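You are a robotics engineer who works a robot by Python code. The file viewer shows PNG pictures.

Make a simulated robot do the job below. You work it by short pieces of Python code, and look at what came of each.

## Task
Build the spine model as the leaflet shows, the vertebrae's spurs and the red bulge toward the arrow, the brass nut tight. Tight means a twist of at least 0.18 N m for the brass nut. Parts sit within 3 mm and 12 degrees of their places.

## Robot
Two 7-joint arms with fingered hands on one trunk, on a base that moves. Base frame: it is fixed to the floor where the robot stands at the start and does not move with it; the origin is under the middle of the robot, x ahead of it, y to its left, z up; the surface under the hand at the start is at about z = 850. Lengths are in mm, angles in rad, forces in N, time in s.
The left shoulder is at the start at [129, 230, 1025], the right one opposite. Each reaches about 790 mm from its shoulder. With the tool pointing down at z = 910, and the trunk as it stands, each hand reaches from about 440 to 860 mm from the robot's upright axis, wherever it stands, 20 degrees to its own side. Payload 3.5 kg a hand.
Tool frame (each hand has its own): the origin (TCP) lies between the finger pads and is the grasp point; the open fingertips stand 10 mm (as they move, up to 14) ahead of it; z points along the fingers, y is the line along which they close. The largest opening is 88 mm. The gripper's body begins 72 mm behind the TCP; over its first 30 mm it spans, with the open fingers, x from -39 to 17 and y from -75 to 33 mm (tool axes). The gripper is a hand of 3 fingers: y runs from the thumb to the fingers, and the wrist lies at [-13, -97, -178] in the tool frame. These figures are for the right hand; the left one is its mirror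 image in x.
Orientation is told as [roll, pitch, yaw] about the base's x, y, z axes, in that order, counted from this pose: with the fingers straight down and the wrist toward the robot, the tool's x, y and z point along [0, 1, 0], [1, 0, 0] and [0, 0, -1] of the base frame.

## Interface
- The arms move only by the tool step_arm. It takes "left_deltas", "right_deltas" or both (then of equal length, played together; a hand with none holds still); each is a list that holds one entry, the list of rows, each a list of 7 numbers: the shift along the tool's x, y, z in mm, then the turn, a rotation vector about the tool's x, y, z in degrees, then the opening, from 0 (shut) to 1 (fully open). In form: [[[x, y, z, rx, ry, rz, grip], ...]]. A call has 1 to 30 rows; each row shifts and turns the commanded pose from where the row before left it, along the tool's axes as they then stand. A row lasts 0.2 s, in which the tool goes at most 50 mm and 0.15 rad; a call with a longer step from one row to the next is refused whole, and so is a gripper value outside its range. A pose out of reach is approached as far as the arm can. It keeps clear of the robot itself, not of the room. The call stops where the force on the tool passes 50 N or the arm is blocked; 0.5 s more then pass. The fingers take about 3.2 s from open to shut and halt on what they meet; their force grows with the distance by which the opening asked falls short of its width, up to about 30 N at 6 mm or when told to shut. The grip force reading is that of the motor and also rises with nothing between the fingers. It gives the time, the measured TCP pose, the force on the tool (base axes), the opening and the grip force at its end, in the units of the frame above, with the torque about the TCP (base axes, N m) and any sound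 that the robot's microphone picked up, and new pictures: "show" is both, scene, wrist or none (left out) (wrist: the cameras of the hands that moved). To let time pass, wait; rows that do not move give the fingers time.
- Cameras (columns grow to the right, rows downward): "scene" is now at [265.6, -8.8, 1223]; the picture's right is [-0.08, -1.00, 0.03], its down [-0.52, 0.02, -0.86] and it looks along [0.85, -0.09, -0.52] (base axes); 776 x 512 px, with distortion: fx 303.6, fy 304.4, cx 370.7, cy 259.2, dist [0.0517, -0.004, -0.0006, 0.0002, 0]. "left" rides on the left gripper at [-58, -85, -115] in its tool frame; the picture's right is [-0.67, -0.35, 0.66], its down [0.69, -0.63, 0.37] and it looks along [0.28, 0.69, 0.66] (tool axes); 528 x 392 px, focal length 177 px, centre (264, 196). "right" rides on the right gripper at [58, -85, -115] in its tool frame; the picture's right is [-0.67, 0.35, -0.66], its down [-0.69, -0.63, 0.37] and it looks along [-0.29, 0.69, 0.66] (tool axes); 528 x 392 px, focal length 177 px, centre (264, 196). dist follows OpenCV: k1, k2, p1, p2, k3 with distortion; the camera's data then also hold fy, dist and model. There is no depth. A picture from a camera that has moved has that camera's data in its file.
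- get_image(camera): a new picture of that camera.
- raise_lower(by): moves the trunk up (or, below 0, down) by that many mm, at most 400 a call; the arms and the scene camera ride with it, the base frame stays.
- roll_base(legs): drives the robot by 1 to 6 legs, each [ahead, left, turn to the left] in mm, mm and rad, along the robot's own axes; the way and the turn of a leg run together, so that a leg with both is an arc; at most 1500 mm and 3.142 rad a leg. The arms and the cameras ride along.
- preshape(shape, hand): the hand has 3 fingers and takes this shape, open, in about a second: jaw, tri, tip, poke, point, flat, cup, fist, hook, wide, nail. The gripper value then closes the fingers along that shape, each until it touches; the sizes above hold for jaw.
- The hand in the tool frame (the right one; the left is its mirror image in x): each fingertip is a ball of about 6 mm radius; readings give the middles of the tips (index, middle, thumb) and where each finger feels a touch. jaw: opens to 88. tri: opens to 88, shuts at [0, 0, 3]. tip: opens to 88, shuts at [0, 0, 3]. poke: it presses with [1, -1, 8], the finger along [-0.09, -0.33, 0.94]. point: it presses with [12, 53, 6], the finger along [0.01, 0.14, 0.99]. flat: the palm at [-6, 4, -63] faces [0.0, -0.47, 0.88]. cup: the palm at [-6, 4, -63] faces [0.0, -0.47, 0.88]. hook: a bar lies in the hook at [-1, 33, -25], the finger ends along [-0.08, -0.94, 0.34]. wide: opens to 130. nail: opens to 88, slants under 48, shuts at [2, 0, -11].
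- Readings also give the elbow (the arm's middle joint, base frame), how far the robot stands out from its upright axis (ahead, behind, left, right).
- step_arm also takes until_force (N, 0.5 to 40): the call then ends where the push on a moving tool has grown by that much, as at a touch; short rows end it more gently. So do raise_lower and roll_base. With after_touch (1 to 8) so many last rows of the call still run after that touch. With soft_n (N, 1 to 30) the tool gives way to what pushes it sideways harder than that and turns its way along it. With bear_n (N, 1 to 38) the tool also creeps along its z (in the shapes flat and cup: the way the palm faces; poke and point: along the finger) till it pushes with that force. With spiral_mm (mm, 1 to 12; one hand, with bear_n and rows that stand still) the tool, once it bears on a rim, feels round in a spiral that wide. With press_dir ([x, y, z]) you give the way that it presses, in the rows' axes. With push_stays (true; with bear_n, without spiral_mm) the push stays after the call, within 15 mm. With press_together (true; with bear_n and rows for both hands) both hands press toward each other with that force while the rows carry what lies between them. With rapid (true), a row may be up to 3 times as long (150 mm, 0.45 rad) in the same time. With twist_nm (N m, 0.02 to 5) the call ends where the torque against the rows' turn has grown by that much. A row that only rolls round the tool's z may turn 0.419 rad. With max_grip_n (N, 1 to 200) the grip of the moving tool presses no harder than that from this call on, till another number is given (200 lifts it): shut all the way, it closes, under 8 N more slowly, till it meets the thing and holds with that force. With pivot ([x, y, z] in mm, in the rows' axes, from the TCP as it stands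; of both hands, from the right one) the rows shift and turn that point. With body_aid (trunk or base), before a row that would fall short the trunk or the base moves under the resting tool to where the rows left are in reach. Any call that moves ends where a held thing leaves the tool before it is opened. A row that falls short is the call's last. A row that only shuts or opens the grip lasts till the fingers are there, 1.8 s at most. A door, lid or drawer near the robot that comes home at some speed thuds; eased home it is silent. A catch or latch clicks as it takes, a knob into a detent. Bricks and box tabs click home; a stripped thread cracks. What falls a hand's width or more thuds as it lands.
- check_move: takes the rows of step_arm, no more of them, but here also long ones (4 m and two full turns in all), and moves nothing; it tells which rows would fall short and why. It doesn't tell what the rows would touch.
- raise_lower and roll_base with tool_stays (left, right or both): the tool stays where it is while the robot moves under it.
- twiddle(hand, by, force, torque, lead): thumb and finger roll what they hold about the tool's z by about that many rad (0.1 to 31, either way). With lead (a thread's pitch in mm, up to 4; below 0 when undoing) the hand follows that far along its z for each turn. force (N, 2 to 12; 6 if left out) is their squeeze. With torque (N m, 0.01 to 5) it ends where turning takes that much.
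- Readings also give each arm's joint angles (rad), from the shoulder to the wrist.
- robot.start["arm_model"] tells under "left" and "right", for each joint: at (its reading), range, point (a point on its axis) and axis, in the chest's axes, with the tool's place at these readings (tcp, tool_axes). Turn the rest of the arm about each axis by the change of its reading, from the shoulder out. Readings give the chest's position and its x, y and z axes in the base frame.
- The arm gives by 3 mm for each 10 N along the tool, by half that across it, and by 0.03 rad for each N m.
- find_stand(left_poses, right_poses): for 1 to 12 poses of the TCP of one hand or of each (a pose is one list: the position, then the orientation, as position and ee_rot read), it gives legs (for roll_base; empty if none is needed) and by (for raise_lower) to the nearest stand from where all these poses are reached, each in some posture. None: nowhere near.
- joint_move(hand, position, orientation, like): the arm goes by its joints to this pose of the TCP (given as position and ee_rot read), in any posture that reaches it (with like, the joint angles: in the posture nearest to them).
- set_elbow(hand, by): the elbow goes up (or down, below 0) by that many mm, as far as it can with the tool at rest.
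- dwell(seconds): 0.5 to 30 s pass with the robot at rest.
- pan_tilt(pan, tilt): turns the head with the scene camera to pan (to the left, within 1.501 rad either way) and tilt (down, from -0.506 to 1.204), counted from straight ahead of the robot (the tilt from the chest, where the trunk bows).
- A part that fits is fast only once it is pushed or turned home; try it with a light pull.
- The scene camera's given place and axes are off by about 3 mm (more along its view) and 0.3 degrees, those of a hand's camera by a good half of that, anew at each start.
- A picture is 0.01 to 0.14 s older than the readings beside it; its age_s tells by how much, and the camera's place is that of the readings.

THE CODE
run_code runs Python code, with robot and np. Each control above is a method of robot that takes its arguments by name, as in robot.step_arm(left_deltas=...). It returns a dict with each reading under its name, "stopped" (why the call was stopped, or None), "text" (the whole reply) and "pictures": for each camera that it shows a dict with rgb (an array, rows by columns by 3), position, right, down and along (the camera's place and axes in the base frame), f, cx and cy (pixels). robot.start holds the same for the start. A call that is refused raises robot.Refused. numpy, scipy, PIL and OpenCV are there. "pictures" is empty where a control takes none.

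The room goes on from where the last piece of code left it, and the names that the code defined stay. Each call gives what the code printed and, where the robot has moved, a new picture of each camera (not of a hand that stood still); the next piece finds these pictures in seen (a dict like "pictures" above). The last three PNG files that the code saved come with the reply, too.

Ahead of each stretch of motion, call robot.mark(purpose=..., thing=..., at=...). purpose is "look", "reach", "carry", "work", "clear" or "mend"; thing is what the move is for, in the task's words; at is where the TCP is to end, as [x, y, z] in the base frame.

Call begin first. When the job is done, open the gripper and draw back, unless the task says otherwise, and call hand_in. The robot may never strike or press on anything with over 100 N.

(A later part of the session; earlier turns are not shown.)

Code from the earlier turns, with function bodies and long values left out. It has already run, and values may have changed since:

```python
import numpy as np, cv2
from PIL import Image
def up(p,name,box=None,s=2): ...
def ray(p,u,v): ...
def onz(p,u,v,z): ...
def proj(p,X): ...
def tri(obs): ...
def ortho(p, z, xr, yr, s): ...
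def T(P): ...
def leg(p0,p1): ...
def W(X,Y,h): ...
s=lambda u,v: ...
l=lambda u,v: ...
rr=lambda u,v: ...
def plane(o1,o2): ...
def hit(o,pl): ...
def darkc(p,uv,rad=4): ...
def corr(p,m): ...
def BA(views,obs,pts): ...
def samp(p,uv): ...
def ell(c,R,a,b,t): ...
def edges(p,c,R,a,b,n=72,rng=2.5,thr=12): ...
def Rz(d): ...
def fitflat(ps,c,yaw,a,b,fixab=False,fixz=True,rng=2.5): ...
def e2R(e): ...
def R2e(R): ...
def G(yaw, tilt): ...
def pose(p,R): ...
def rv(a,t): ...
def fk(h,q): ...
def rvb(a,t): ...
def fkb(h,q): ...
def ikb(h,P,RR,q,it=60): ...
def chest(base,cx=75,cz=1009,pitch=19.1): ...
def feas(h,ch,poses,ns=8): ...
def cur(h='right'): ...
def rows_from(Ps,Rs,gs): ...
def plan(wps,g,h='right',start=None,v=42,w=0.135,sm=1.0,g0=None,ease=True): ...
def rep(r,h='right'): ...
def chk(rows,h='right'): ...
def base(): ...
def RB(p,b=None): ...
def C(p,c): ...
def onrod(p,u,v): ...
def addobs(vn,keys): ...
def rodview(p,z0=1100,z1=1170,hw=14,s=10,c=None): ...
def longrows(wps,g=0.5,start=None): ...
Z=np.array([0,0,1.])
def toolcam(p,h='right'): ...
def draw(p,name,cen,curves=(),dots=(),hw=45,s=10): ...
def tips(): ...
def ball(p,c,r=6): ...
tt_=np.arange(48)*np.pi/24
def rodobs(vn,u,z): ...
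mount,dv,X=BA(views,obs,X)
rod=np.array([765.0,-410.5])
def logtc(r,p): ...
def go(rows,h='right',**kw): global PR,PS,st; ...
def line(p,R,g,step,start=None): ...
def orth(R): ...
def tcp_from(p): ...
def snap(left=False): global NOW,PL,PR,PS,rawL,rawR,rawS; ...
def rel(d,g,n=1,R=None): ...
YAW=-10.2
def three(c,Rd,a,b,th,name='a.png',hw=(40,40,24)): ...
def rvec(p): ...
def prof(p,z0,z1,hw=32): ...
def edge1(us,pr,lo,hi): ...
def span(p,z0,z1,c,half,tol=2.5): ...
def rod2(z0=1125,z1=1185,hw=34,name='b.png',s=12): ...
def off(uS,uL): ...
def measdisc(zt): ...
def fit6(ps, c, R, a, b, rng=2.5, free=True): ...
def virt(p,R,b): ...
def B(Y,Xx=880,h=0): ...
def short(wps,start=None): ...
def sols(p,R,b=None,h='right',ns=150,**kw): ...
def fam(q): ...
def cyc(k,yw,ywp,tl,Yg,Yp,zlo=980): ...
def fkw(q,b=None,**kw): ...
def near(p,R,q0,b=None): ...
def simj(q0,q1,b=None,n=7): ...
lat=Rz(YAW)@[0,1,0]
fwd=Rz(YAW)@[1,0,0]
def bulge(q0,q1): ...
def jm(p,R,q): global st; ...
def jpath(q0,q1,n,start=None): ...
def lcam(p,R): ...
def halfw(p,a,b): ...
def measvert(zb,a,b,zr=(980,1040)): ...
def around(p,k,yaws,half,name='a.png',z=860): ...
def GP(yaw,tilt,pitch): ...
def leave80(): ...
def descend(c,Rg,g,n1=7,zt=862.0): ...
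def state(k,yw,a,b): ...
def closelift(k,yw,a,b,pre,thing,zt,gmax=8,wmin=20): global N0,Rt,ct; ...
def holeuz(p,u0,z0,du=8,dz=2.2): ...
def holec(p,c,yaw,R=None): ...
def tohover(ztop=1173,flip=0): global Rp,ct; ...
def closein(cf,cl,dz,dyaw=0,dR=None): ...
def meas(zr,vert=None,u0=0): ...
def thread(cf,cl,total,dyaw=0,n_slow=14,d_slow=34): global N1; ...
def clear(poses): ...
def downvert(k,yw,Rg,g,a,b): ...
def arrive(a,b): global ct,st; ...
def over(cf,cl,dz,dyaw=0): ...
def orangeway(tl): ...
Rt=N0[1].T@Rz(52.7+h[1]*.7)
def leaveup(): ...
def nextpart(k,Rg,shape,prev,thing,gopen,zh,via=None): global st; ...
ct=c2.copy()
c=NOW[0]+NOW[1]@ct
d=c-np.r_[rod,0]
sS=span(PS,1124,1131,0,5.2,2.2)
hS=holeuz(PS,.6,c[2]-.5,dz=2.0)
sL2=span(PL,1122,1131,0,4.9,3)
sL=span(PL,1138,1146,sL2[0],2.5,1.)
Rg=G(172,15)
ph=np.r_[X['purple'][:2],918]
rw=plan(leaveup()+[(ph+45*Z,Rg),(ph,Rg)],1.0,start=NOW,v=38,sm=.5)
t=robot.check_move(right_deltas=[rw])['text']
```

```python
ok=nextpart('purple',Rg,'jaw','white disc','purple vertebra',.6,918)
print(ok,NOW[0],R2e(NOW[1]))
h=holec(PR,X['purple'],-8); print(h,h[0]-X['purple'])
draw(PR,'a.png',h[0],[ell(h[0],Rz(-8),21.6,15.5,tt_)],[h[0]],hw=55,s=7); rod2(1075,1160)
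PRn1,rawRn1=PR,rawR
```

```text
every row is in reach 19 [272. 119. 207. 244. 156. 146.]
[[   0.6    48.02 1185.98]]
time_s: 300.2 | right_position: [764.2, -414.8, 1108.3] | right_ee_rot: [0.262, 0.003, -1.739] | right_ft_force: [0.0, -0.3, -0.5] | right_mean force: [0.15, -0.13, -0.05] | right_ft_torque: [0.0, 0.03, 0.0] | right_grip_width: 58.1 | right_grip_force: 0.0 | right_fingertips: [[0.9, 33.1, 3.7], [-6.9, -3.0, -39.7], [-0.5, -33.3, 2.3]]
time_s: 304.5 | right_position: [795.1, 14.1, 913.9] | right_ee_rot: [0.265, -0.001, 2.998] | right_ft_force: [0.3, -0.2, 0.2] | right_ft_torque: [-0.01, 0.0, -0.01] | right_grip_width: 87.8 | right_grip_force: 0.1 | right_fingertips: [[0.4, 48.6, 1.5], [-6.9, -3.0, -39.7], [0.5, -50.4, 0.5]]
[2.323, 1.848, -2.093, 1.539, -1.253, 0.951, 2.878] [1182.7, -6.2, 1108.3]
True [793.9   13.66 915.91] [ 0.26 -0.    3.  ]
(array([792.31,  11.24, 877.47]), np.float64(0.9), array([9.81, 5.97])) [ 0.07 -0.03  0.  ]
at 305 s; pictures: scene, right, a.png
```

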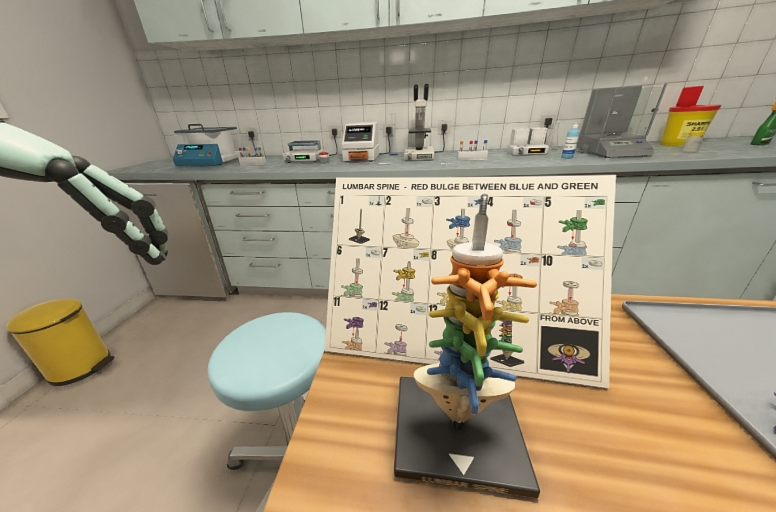

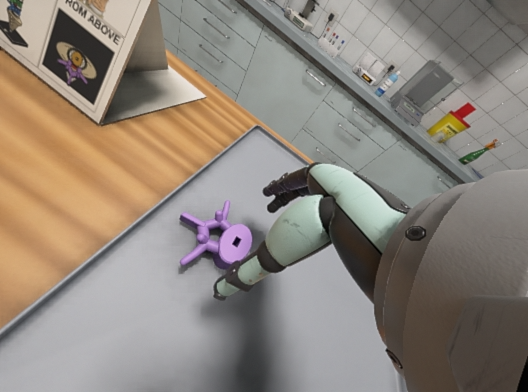

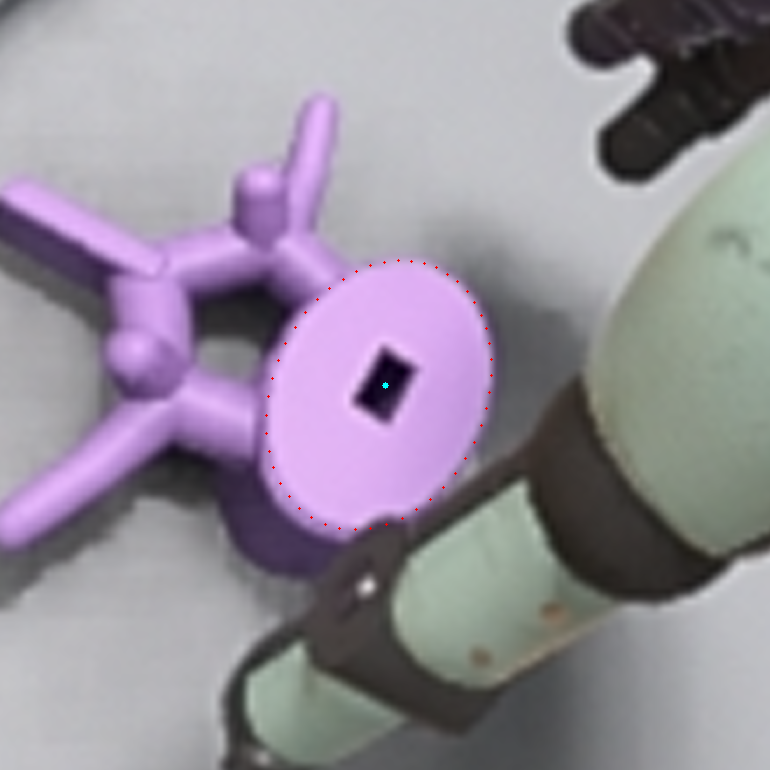

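```python
Rg=G(172.7,15); h=downvert('purple',-7.2,Rg,.68,21.6,15.5); print(NOW[1].T@(h[0]-NOW[0]))
```

```text
time_s: 308.2 | right_position: [791.7, 8.9, 869.3] | right_ee_rot: [0.268, 0.003, 3.017] | right_ft_force: [-0.4, -0.3, 1.2] | right_ft_torque: [-0.06, 0.02, -0.01] | right_grip_width: 61.7 | right_grip_force: 0.1 | right_fingertips: [[5.2, 36.4, 4.5], [-8.7, 36.7, 2.5], [0.8, -35.7, 2.7]]
[791.7    8.82 869.19] [0.27 0.   3.02] (array([791.24,   9.88, 877.47]), np.float64(-0.4), array([9.89, 6.09])) to hole [-0.46  1.05  8.28]
[ 1.23  0.57 -8.25]
at 308 s; pictures: scene, right, a.png
```

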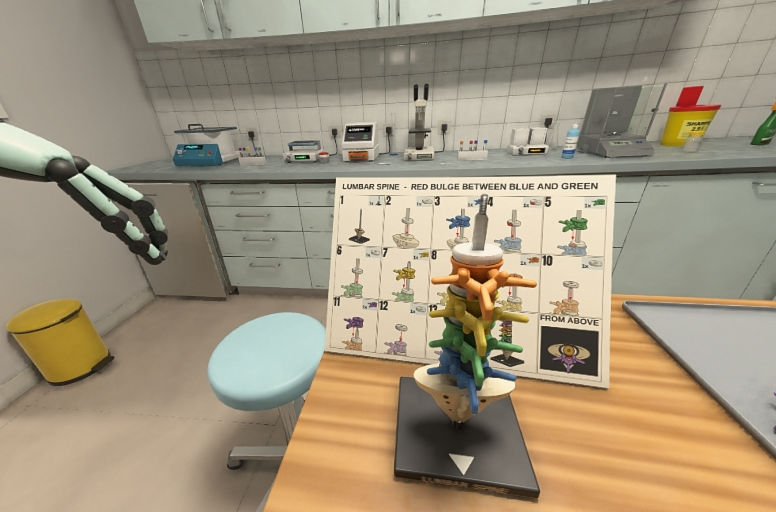

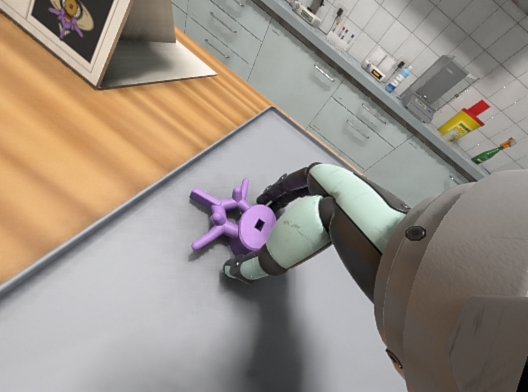

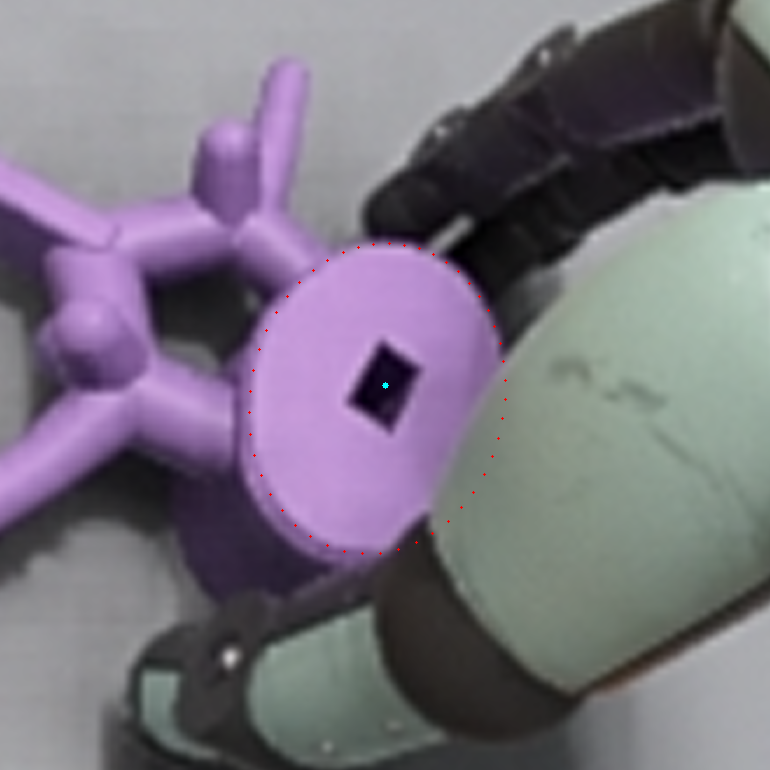

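```python
closelift('purple',-7.4,21.6,15.5,[[0,0,0,0,0,0,0.]]*2,'purple vertebra',1123,gmax=9)
```

```text
time_s: 311.1 | right_position: [791.6, 8.7, 869.1] | right_ee_rot: [0.268, 0.003, 3.017] | right_ft_force: [-0.4, -0.2, 0.4] | right_mean force: [-0.03, 0.01, 0.07] | right_ft_torque: [0.03, -0.01, -0.02] | right_grip_width: 35.2 | right_grip_force: 8.1 | right_fingertips: [[5.0, 21.2, 3.3], [-10.6, 22.2, 3.3], [0.0, -28.2, 3.0]] | right_touch: [[3.1, 17.5, 2.6], [-8.7, 17.7, 2.8], [-1.5, -24.1, 2.0]]
[791.52   8.62 868.97] (array([793.26,  10.5 , 877.47]), np.float64(-1.2), array([9.93, 6.06])) [ 0.22 -1.51 -8.74]
time_s: 312.4 | right_position: [791.7, 10.8, 888.1] | right_ee_rot: [0.268, 0.003, 3.017] | right_ft_force: [0.0, -0.8, 0.0] | right_ft_torque: [0.0, -0.03, 0.02] | right_grip_width: 34.7 | right_grip_force: 8.8 | right_fingertips: [[5.0, 21.2, 3.3], [-9.4, 22.2, 3.3], [-0.2, -26.7, 2.7]] | right_touch: [[1.8, 18.4, 3.2], [-7.9, 18.2, 4.1], [-1.0, -23.8, 1.8]]
[789.94  10.54 888.51] (array([791.37,  12.7 , 897.  ]), np.float64(-1.1), array([9.84, 6.  ])) [ 0.   -1.16 -8.8 ]
at 312 s; pictures: scene, right, a.png
```

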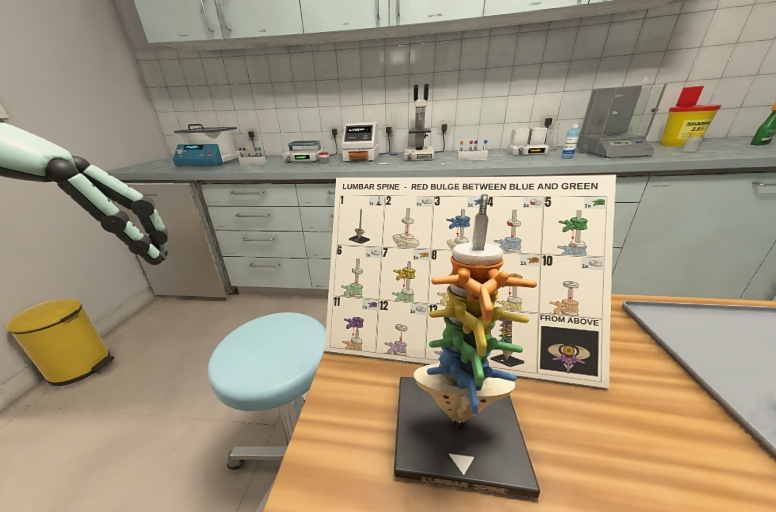

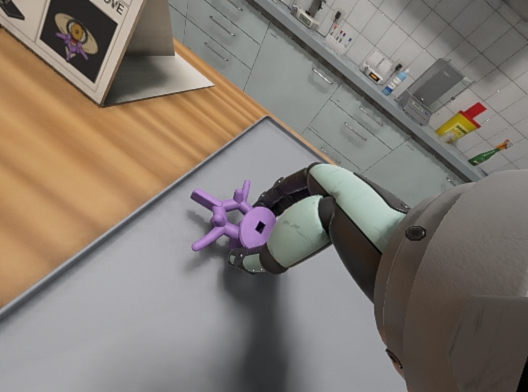

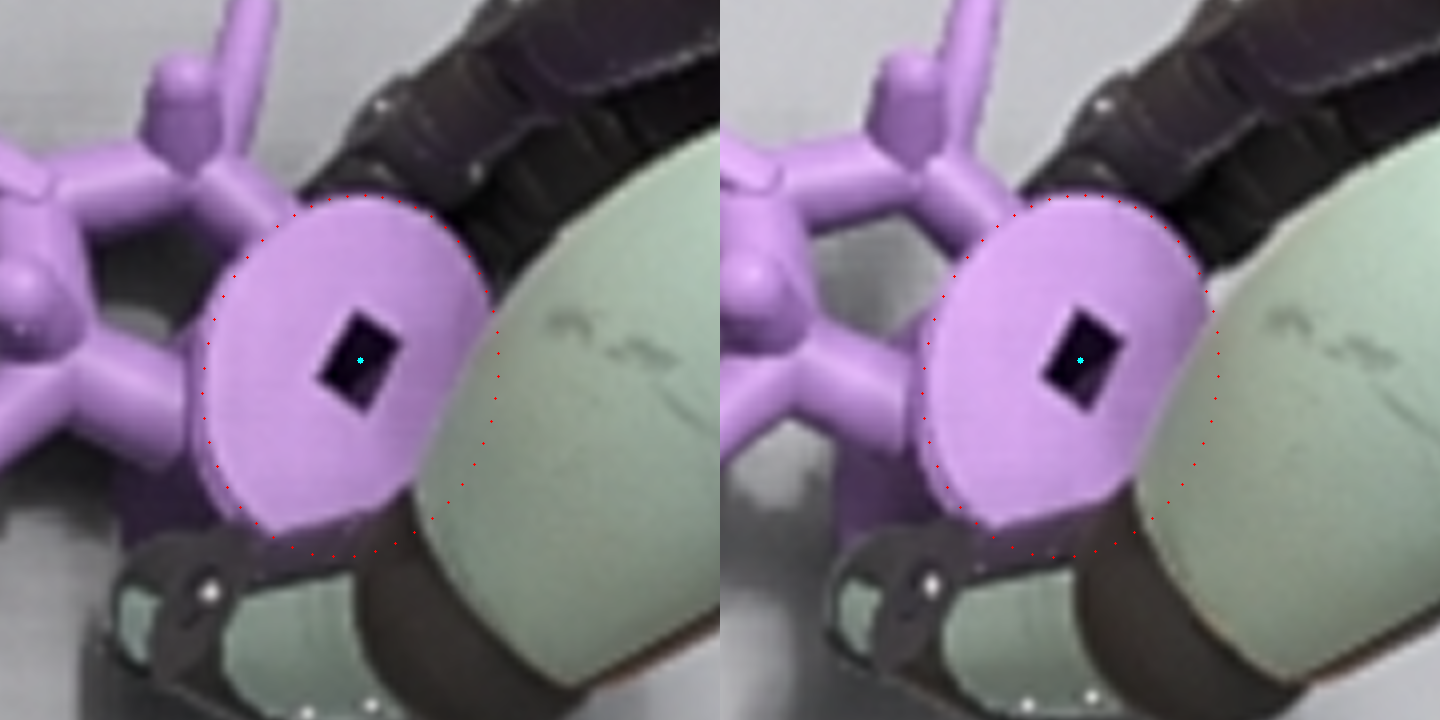

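```python
c=NOW[0]+NOW[1]@ct; h=holec(PR,c,0,NOW[1]@Rt); ct=NOW[1].T@(h[0]-NOW[0])
Rp=Rz(YAW+90-h[1]*.8)@Rt.T; pp=np.r_[rod,1193]-1.*fwd-2*lat-Rp@ct
rw=plan([(NOW[0]+[0,-12,70],NOW[1]),(pp+lat*85+14*Z,Rp),(pp,Rp)],0,start=NOW,v=38)
t=robot.check_move(right_deltas=[rw])['text']; print(t.split('\n')[0],clear(list(zip(plan.P,plan.R)))); assert 'short' not in t
print(((plan.P-np.r_[rod,0])@np.array([fwd,lat,Z]).T)[-7:])
go(rw); snap(True); c=NOW[0]+NOW[1]@ct; h=holec(PR,c,YAW+90); print(NOW[0],R2e(NOW[1]),'hole',h,ct,NOW[1].T@(h[0]-NOW[0]))
o=meas((1115,1125),vert=(21.6,15.5)); rod2(1125,1205)
```

```text
every row is in reach [261. 113. 212. 286. 151. 143.]
[[ -11.94  169.56 1133.79]
 [  -7.77  141.82 1154.06]
 [  -3.83  113.61 1172.91]
 [  -0.76   83.59 1186.28]
 [   0.83   50.47 1190.27]
 [   1.28   14.99 1187.12]
 [   1.34   -3.09 1184.5 ]]
time_s: 317.0 | right_position: [765.4, -415.9, 1182.8] | right_ee_rot: [0.268, 0.006, -1.727] | right_ft_force: [0.0, -0.1, -0.1] | right_ft_torque: [-0.02, 0.03, 0.01] | right_grip_width: 34.7 | right_grip_force: 8.0 | right_fingertips: [[5.0, 21.2, 3.3], [-9.4, 22.2, 3.3], [0.5, -27.0, 3.1]] | right_touch: [[2.6, 18.6, 2.4], [-7.8, 18.8, 4.6], [-0.8, -22.7, 2.6]]
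[ 765.58 -415.73 1181.54] [ 0.27  0.01 -1.73] hole (array([ 763.45, -414.34, 1190.04]), np.float64(0.1), array([10.03,  6.15])) [ 0.   -1.16 -8.8 ] [ 0.01 -1.11 -8.8 ]
rim S [-3.25 43.9 ]
S [ 0.6 10.2] [  -3.33 1190.5 ] L [-1.2  4.4] [-1.2  9.4] [1.93 0.  ] R rod [2.35 7.9 ] 
 fwd,lat from S+L 6.55 -5.26 | R -2.69 | abs -0.85 -4.05 ztop 1190.0 yaw err 0.1
at 317 s; pictures: scene, right, b.png
```

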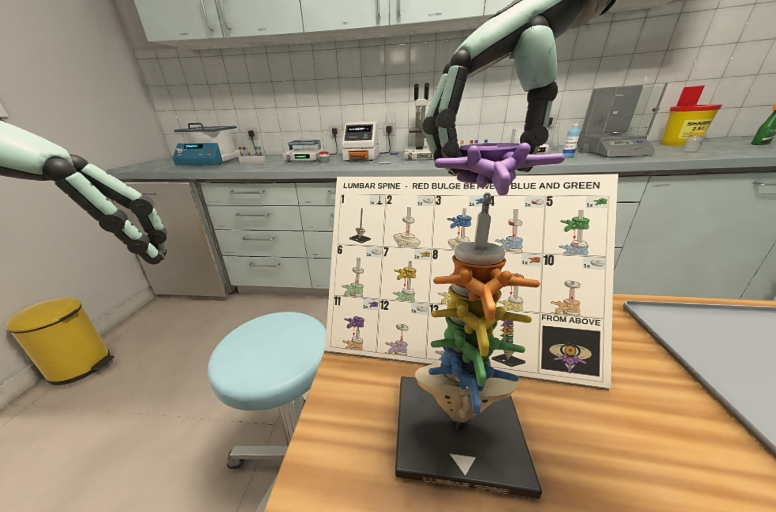

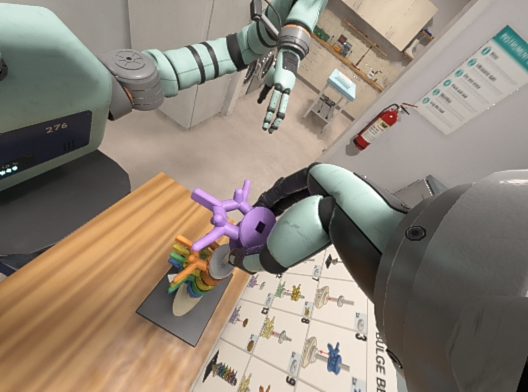

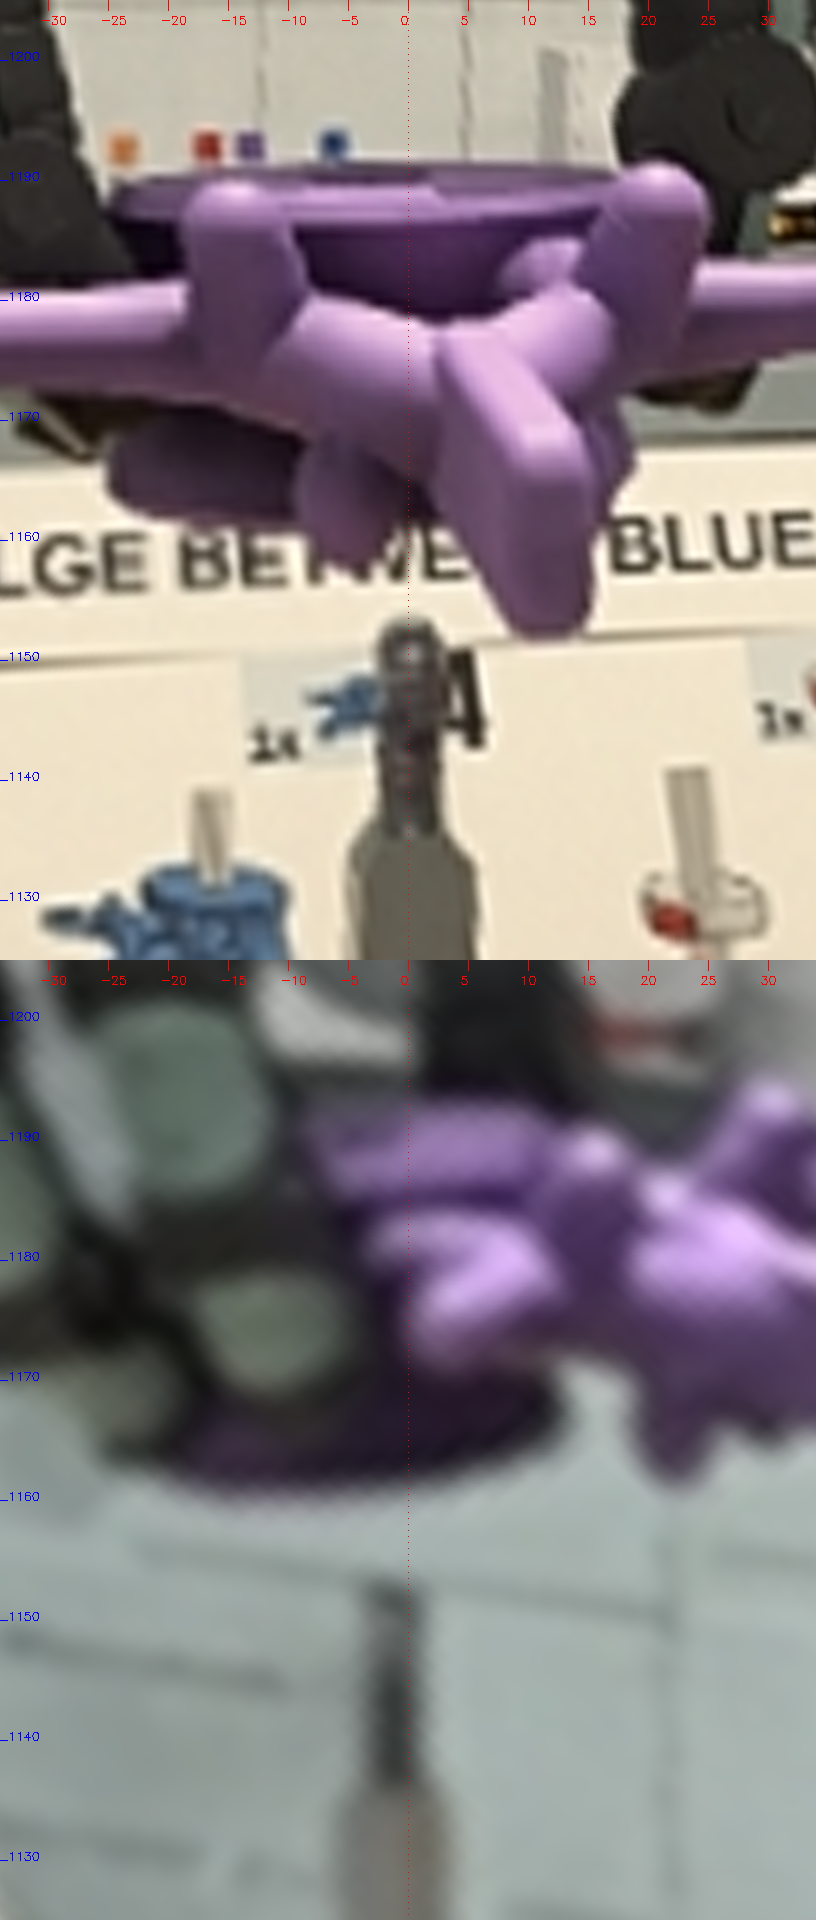

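```python
closein(1.8,3.3,7.3)
o=meas((1115,1125),vert=(21.6,15.5)); rod2(1125,1195)
print(halfw(PL,21.9,15.8))
```

```text
time_s: 317.8 | right_position: [770.1, -412.6, 1174.0] | right_ee_rot: [0.268, 0.006, -1.727] | right_ft_force: [0.1, -0.9, 0.0] | right_ft_torque: [0.02, 0.01, 0.03] | right_grip_width: 34.7 | right_grip_force: 8.7 | right_fingertips: [[5.0, 21.2, 3.3], [-9.4, 22.2, 3.3], [0.5, -27.0, 3.1]] | right_touch: [[3.3, 19.1, 3.4], [-8.4, 19.1, 3.1], [-1.2, -22.3, 1.9]]
rim S [ 1.65 44.3 ]
S [ 0.65 10.1 ] [   0.83 1181.6 ] L [-1.35  4.3 ] [-1.55  9.7 ] [0.33 0.  ] R rod [0.8 9.6] 
 fwd,lat from S+L 2.12 -0.07 | R -3.72 | abs 2.74 -1.0 ztop 1182.7 yaw err -1.0
17.469512428996914
at 318 s; pictures: scene, right, b.png
```

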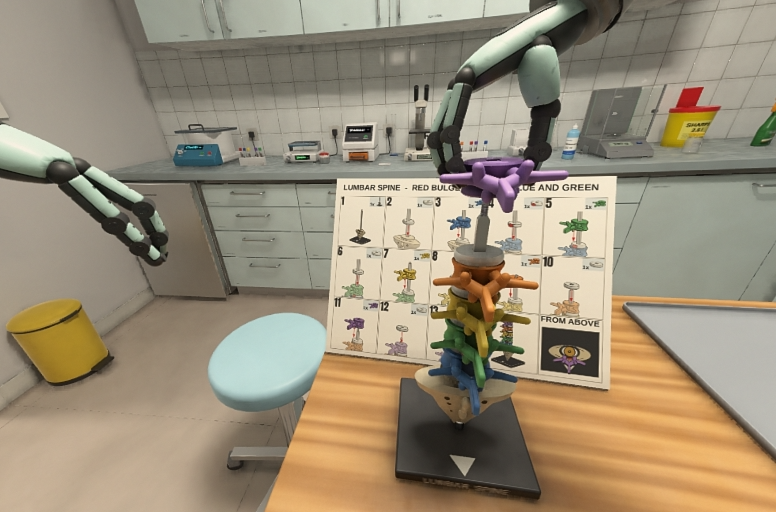

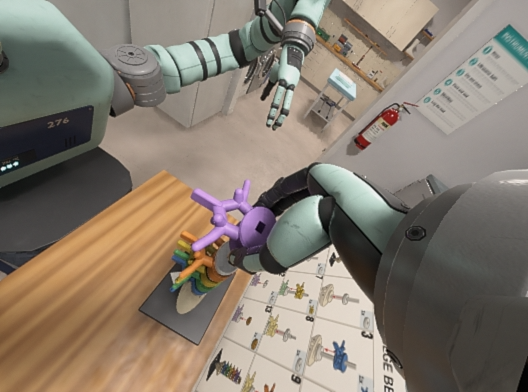

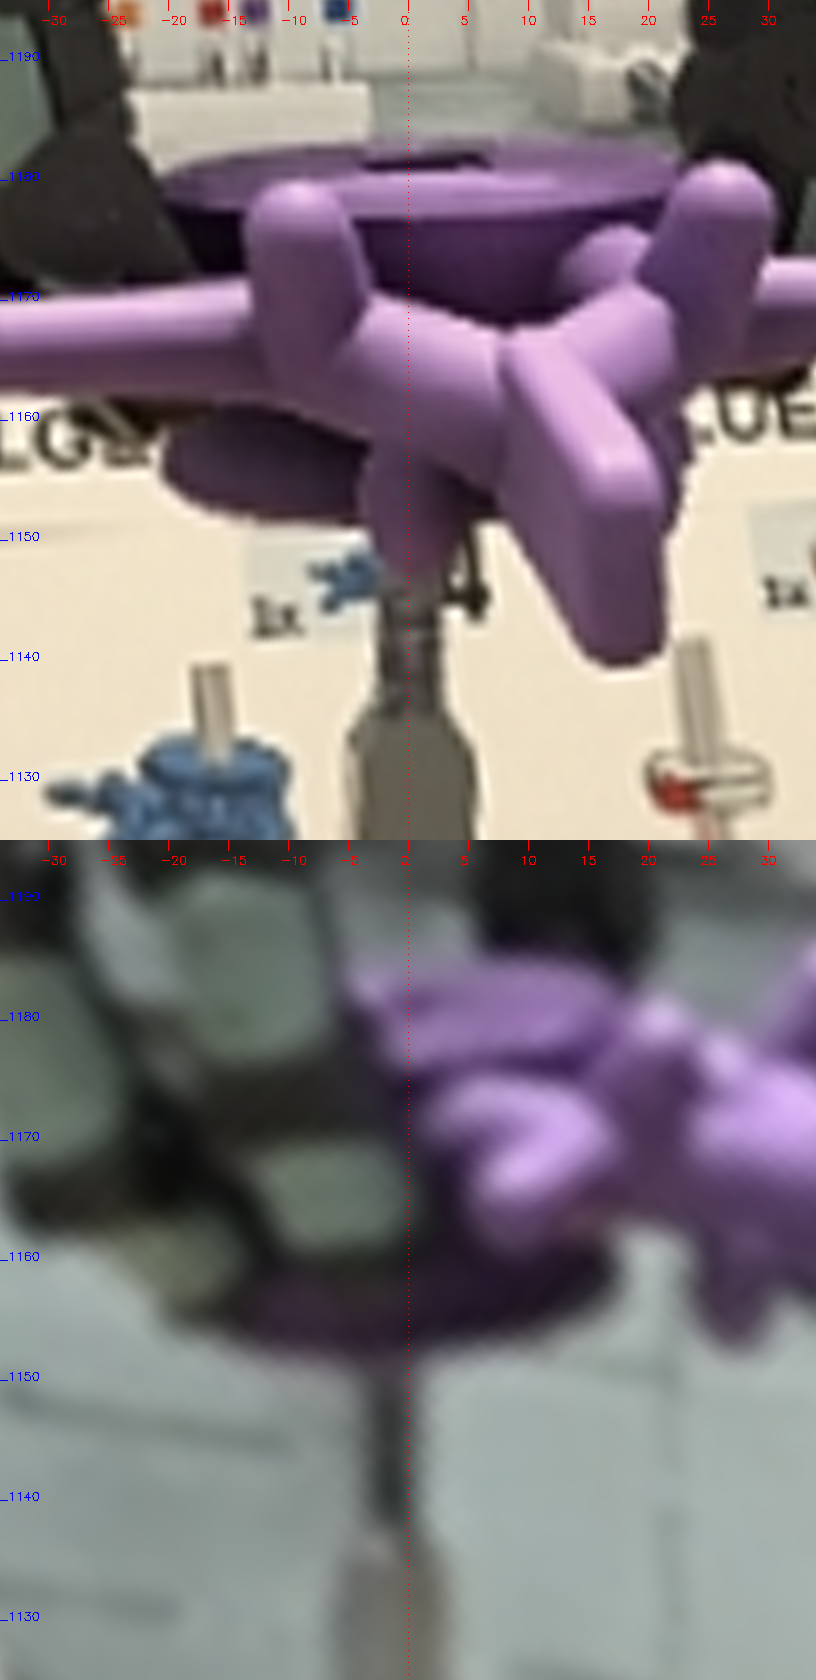

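```python
thread(-1.7,-.4,50.5)
```

```text
time_s: 322.4 | right_position: [768.3, -413.9, 1124.1] | right_ee_rot: [0.268, 0.006, -1.727] | right_ft_force: [-0.9, -1.7, 1.0] | right_ft_torque: [0.0, 0.05, 0.03] | right_grip_width: 34.6 | right_grip_force: 8.5 | right_fingertips: [[4.9, 22.7, 2.6], [-9.3, 23.4, 3.4], [0.4, -26.8, 3.4]] | right_touch: [[2.4, 19.0, 2.5], [-7.7, 19.4, 3.8], [0.0, -22.9, 2.4]]
[ 768.01 -412.67 1123.7 ] [ -1.4    0.53 -50.48]
at 322 s; pictures: scene, right, b.png
```

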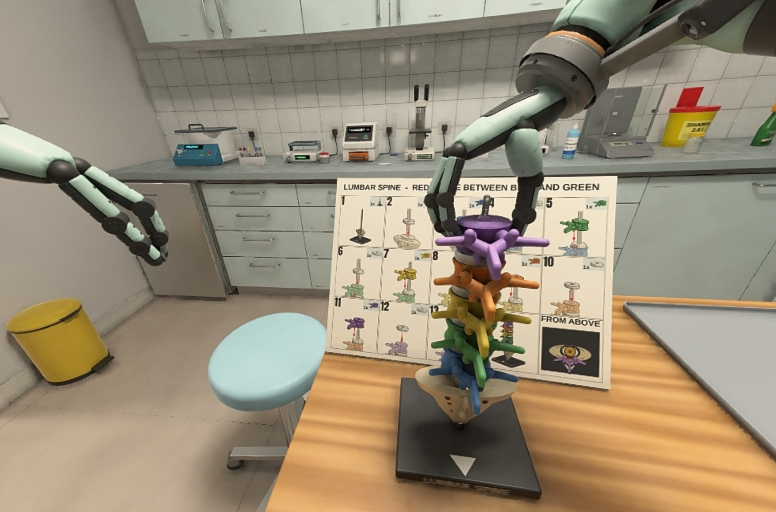

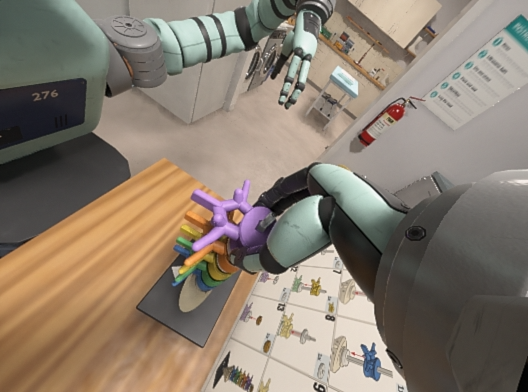

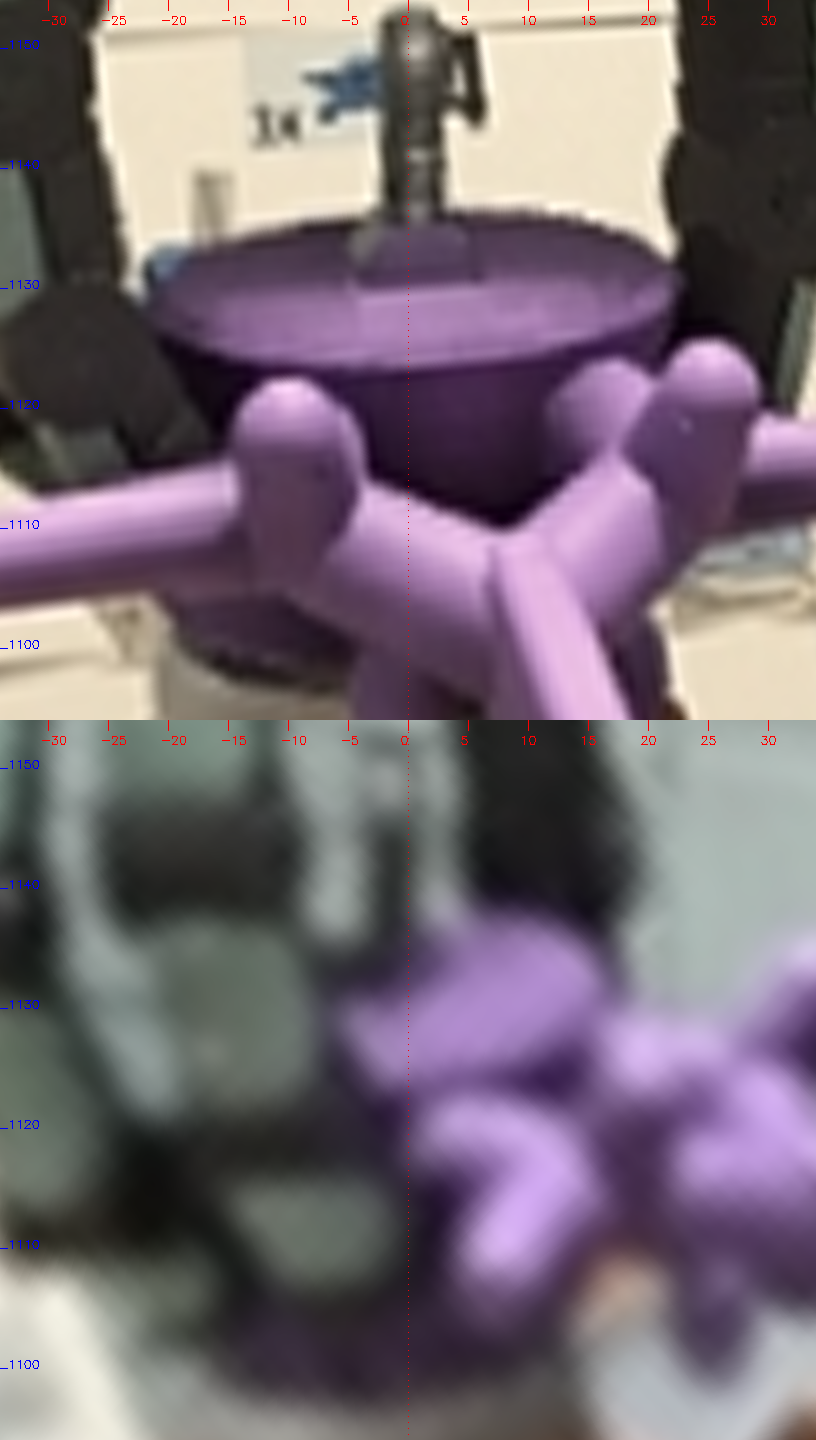

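```python
Rg=G(174,15)
ok=nextpart('dE',Rg,'tip','purple vertebra','last white disc',.7,910)
print(ok,NOW[0],R2e(NOW[1]))
if ok:
    h=holec(PR,X['dE'],-6); print(h,h[0]-X['dE'])
    draw(PR,'a.png',h[0],[ell(h[0],Rz(-6),20.7,15,tt_)],[h[0]],hw=55,s=7); rod2(1085,1160)
    PRn2,rawRn2=PR,rawR
```

```text
every row is in reach 22 [298. 199. 216. 254. 225. 166.]
[[   3.35   29.74 1185.58]
 [   3.36   66.6  1185.96]]
time_s: 323.8 | right_position: [768.5, -413.7, 1123.0] | right_ee_rot: [0.268, 0.006, -1.727] | right_ft_force: [-0.8, -0.3, -0.4] | right_mean force: [-0.29, -0.48, -0.18] | right_ft_torque: [-0.06, 0.01, 0.0] | right_grip_width: 63.2 | right_grip_force: 0.0 | right_fingertips: [[5.3, 37.2, 4.2], [-9.3, 35.9, 3.6], [0.6, -37.7, 3.1]]
time_s: 329.2 | right_position: [935.2, 188.9, 909.2] | right_ee_rot: [0.267, 0.0, 3.038] | right_ft_force: [0.1, -0.3, 0.2] | right_ft_torque: [-0.01, -0.01, -0.01] | right_grip_width: 82.0 | right_grip_force: 0.0 | right_fingertips: [[5.7, 45.9, 3.5], [-10.6, 49.7, 4.0], [0.6, -49.8, 1.2]]
[2.112, 1.916, -2.133, 0.885, -0.894, 1.44, 1.894] [1206.1, -2.0, 1090.9]
True [934.71 188.44 909.92] [0.27 0.   3.04]
(array([934.69, 190.84, 860.54]), np.float64(-3.0), array([9.89, 5.89])) [-0.17  0.22  0.  ]
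at 331 s; pictures: scene, right, a.png, b.png
```

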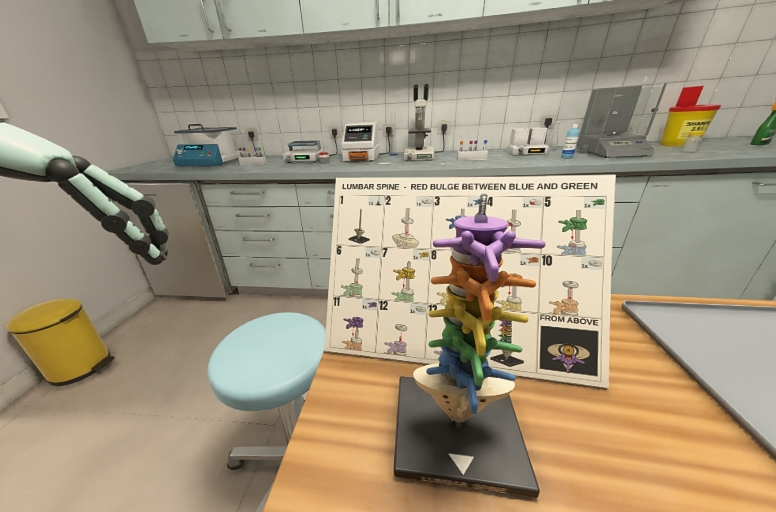

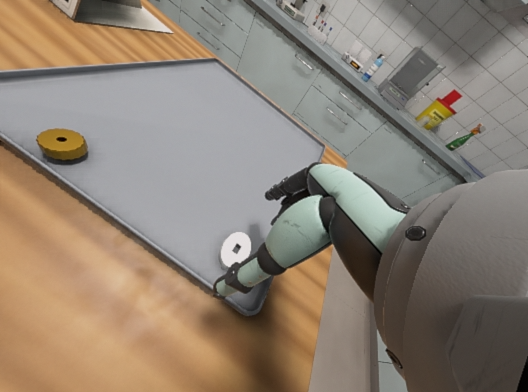

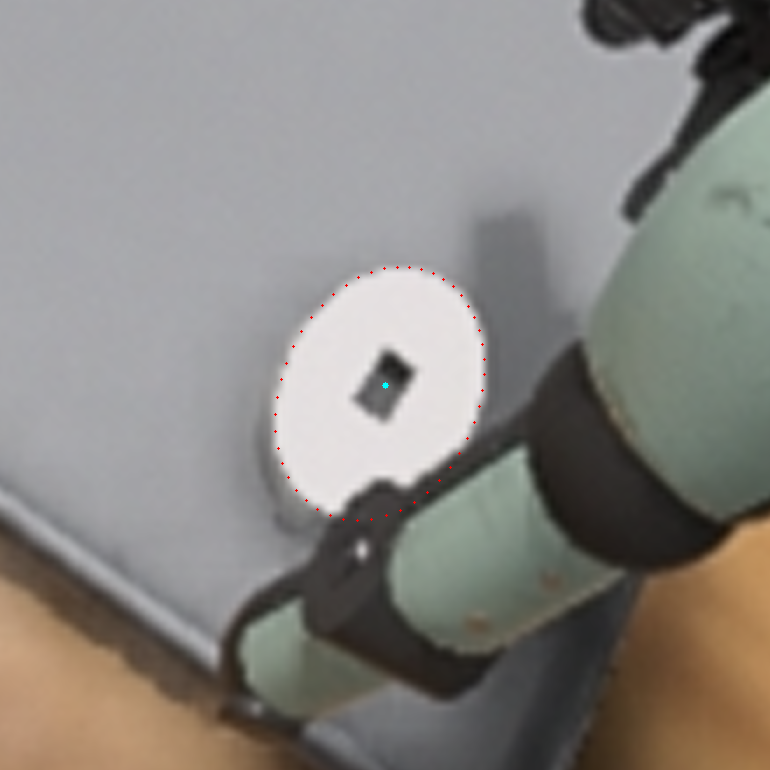

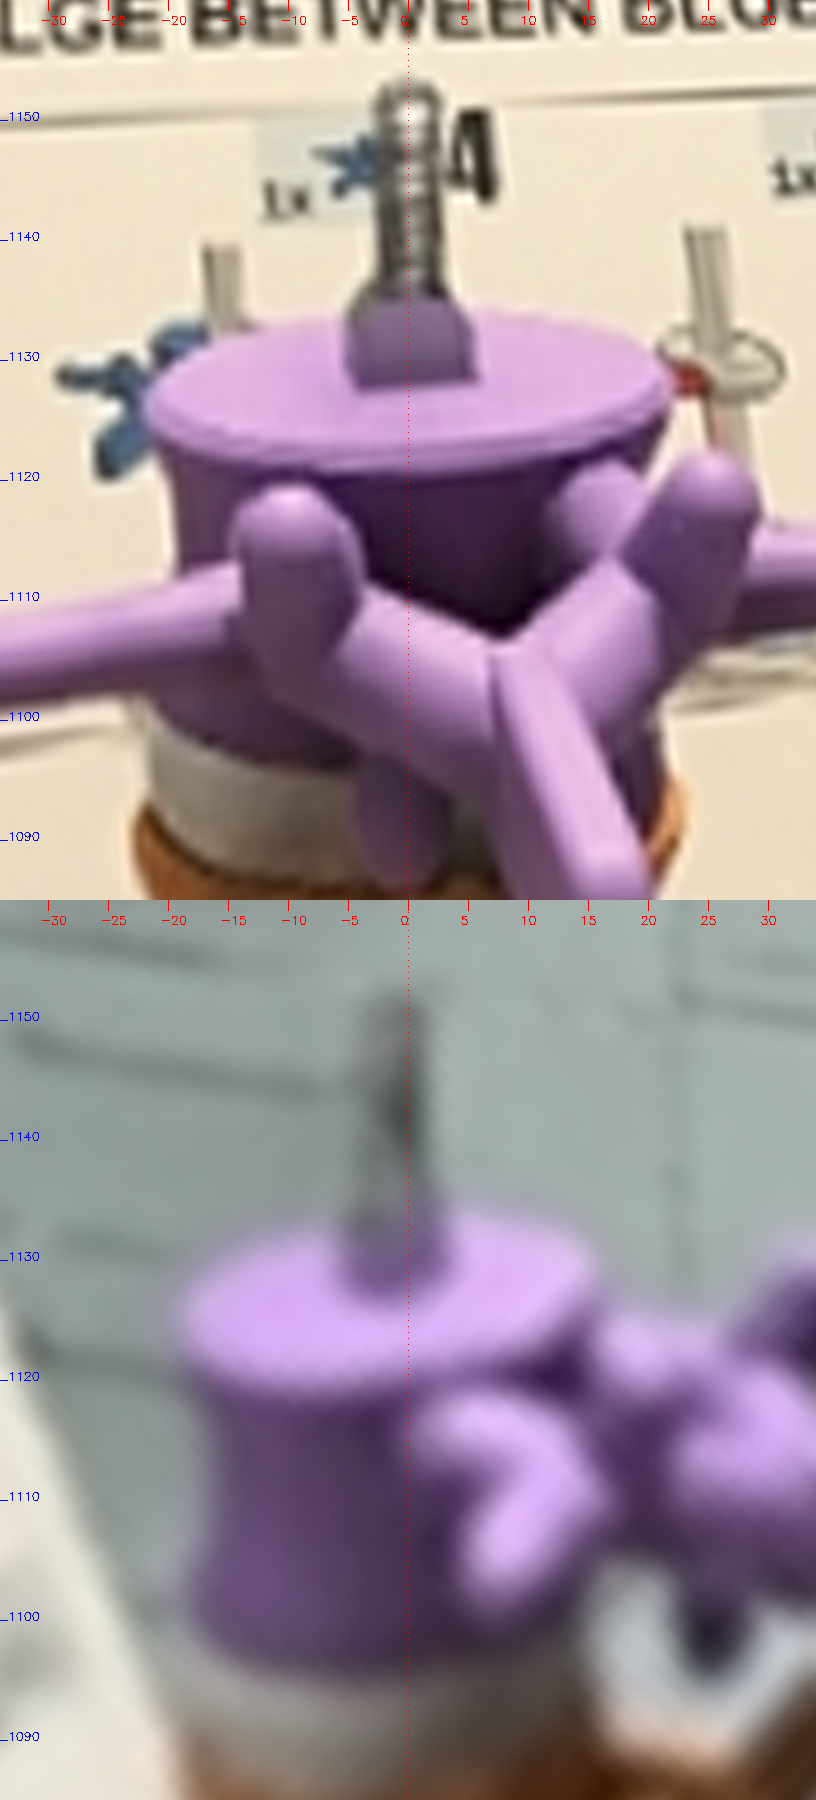

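```python
c=h[0]; e=Rz(-8)[:,0]; n=Rz(-8)[:,1]
cur=[np.array([np.r_[(c+e*d+n*s)[:2],z] for s in np.arange(-60,30,3)]) for d,z in ((45,852.5),(48,862))]
draw(PR,'a.png',c+e*25,cur,[c],hw=70,s=6)
uv=proj(PR,X['nut'][None])[0]; print(uv)
im=PR['rgb'][115:175,25:100]; Image.fromarray(im).resize((75*14,60*14),Image.BICUBIC).save('b.png')
```

```text
[ 62.58 139.82]
at 331 s; pictures: a.png, b.png
```

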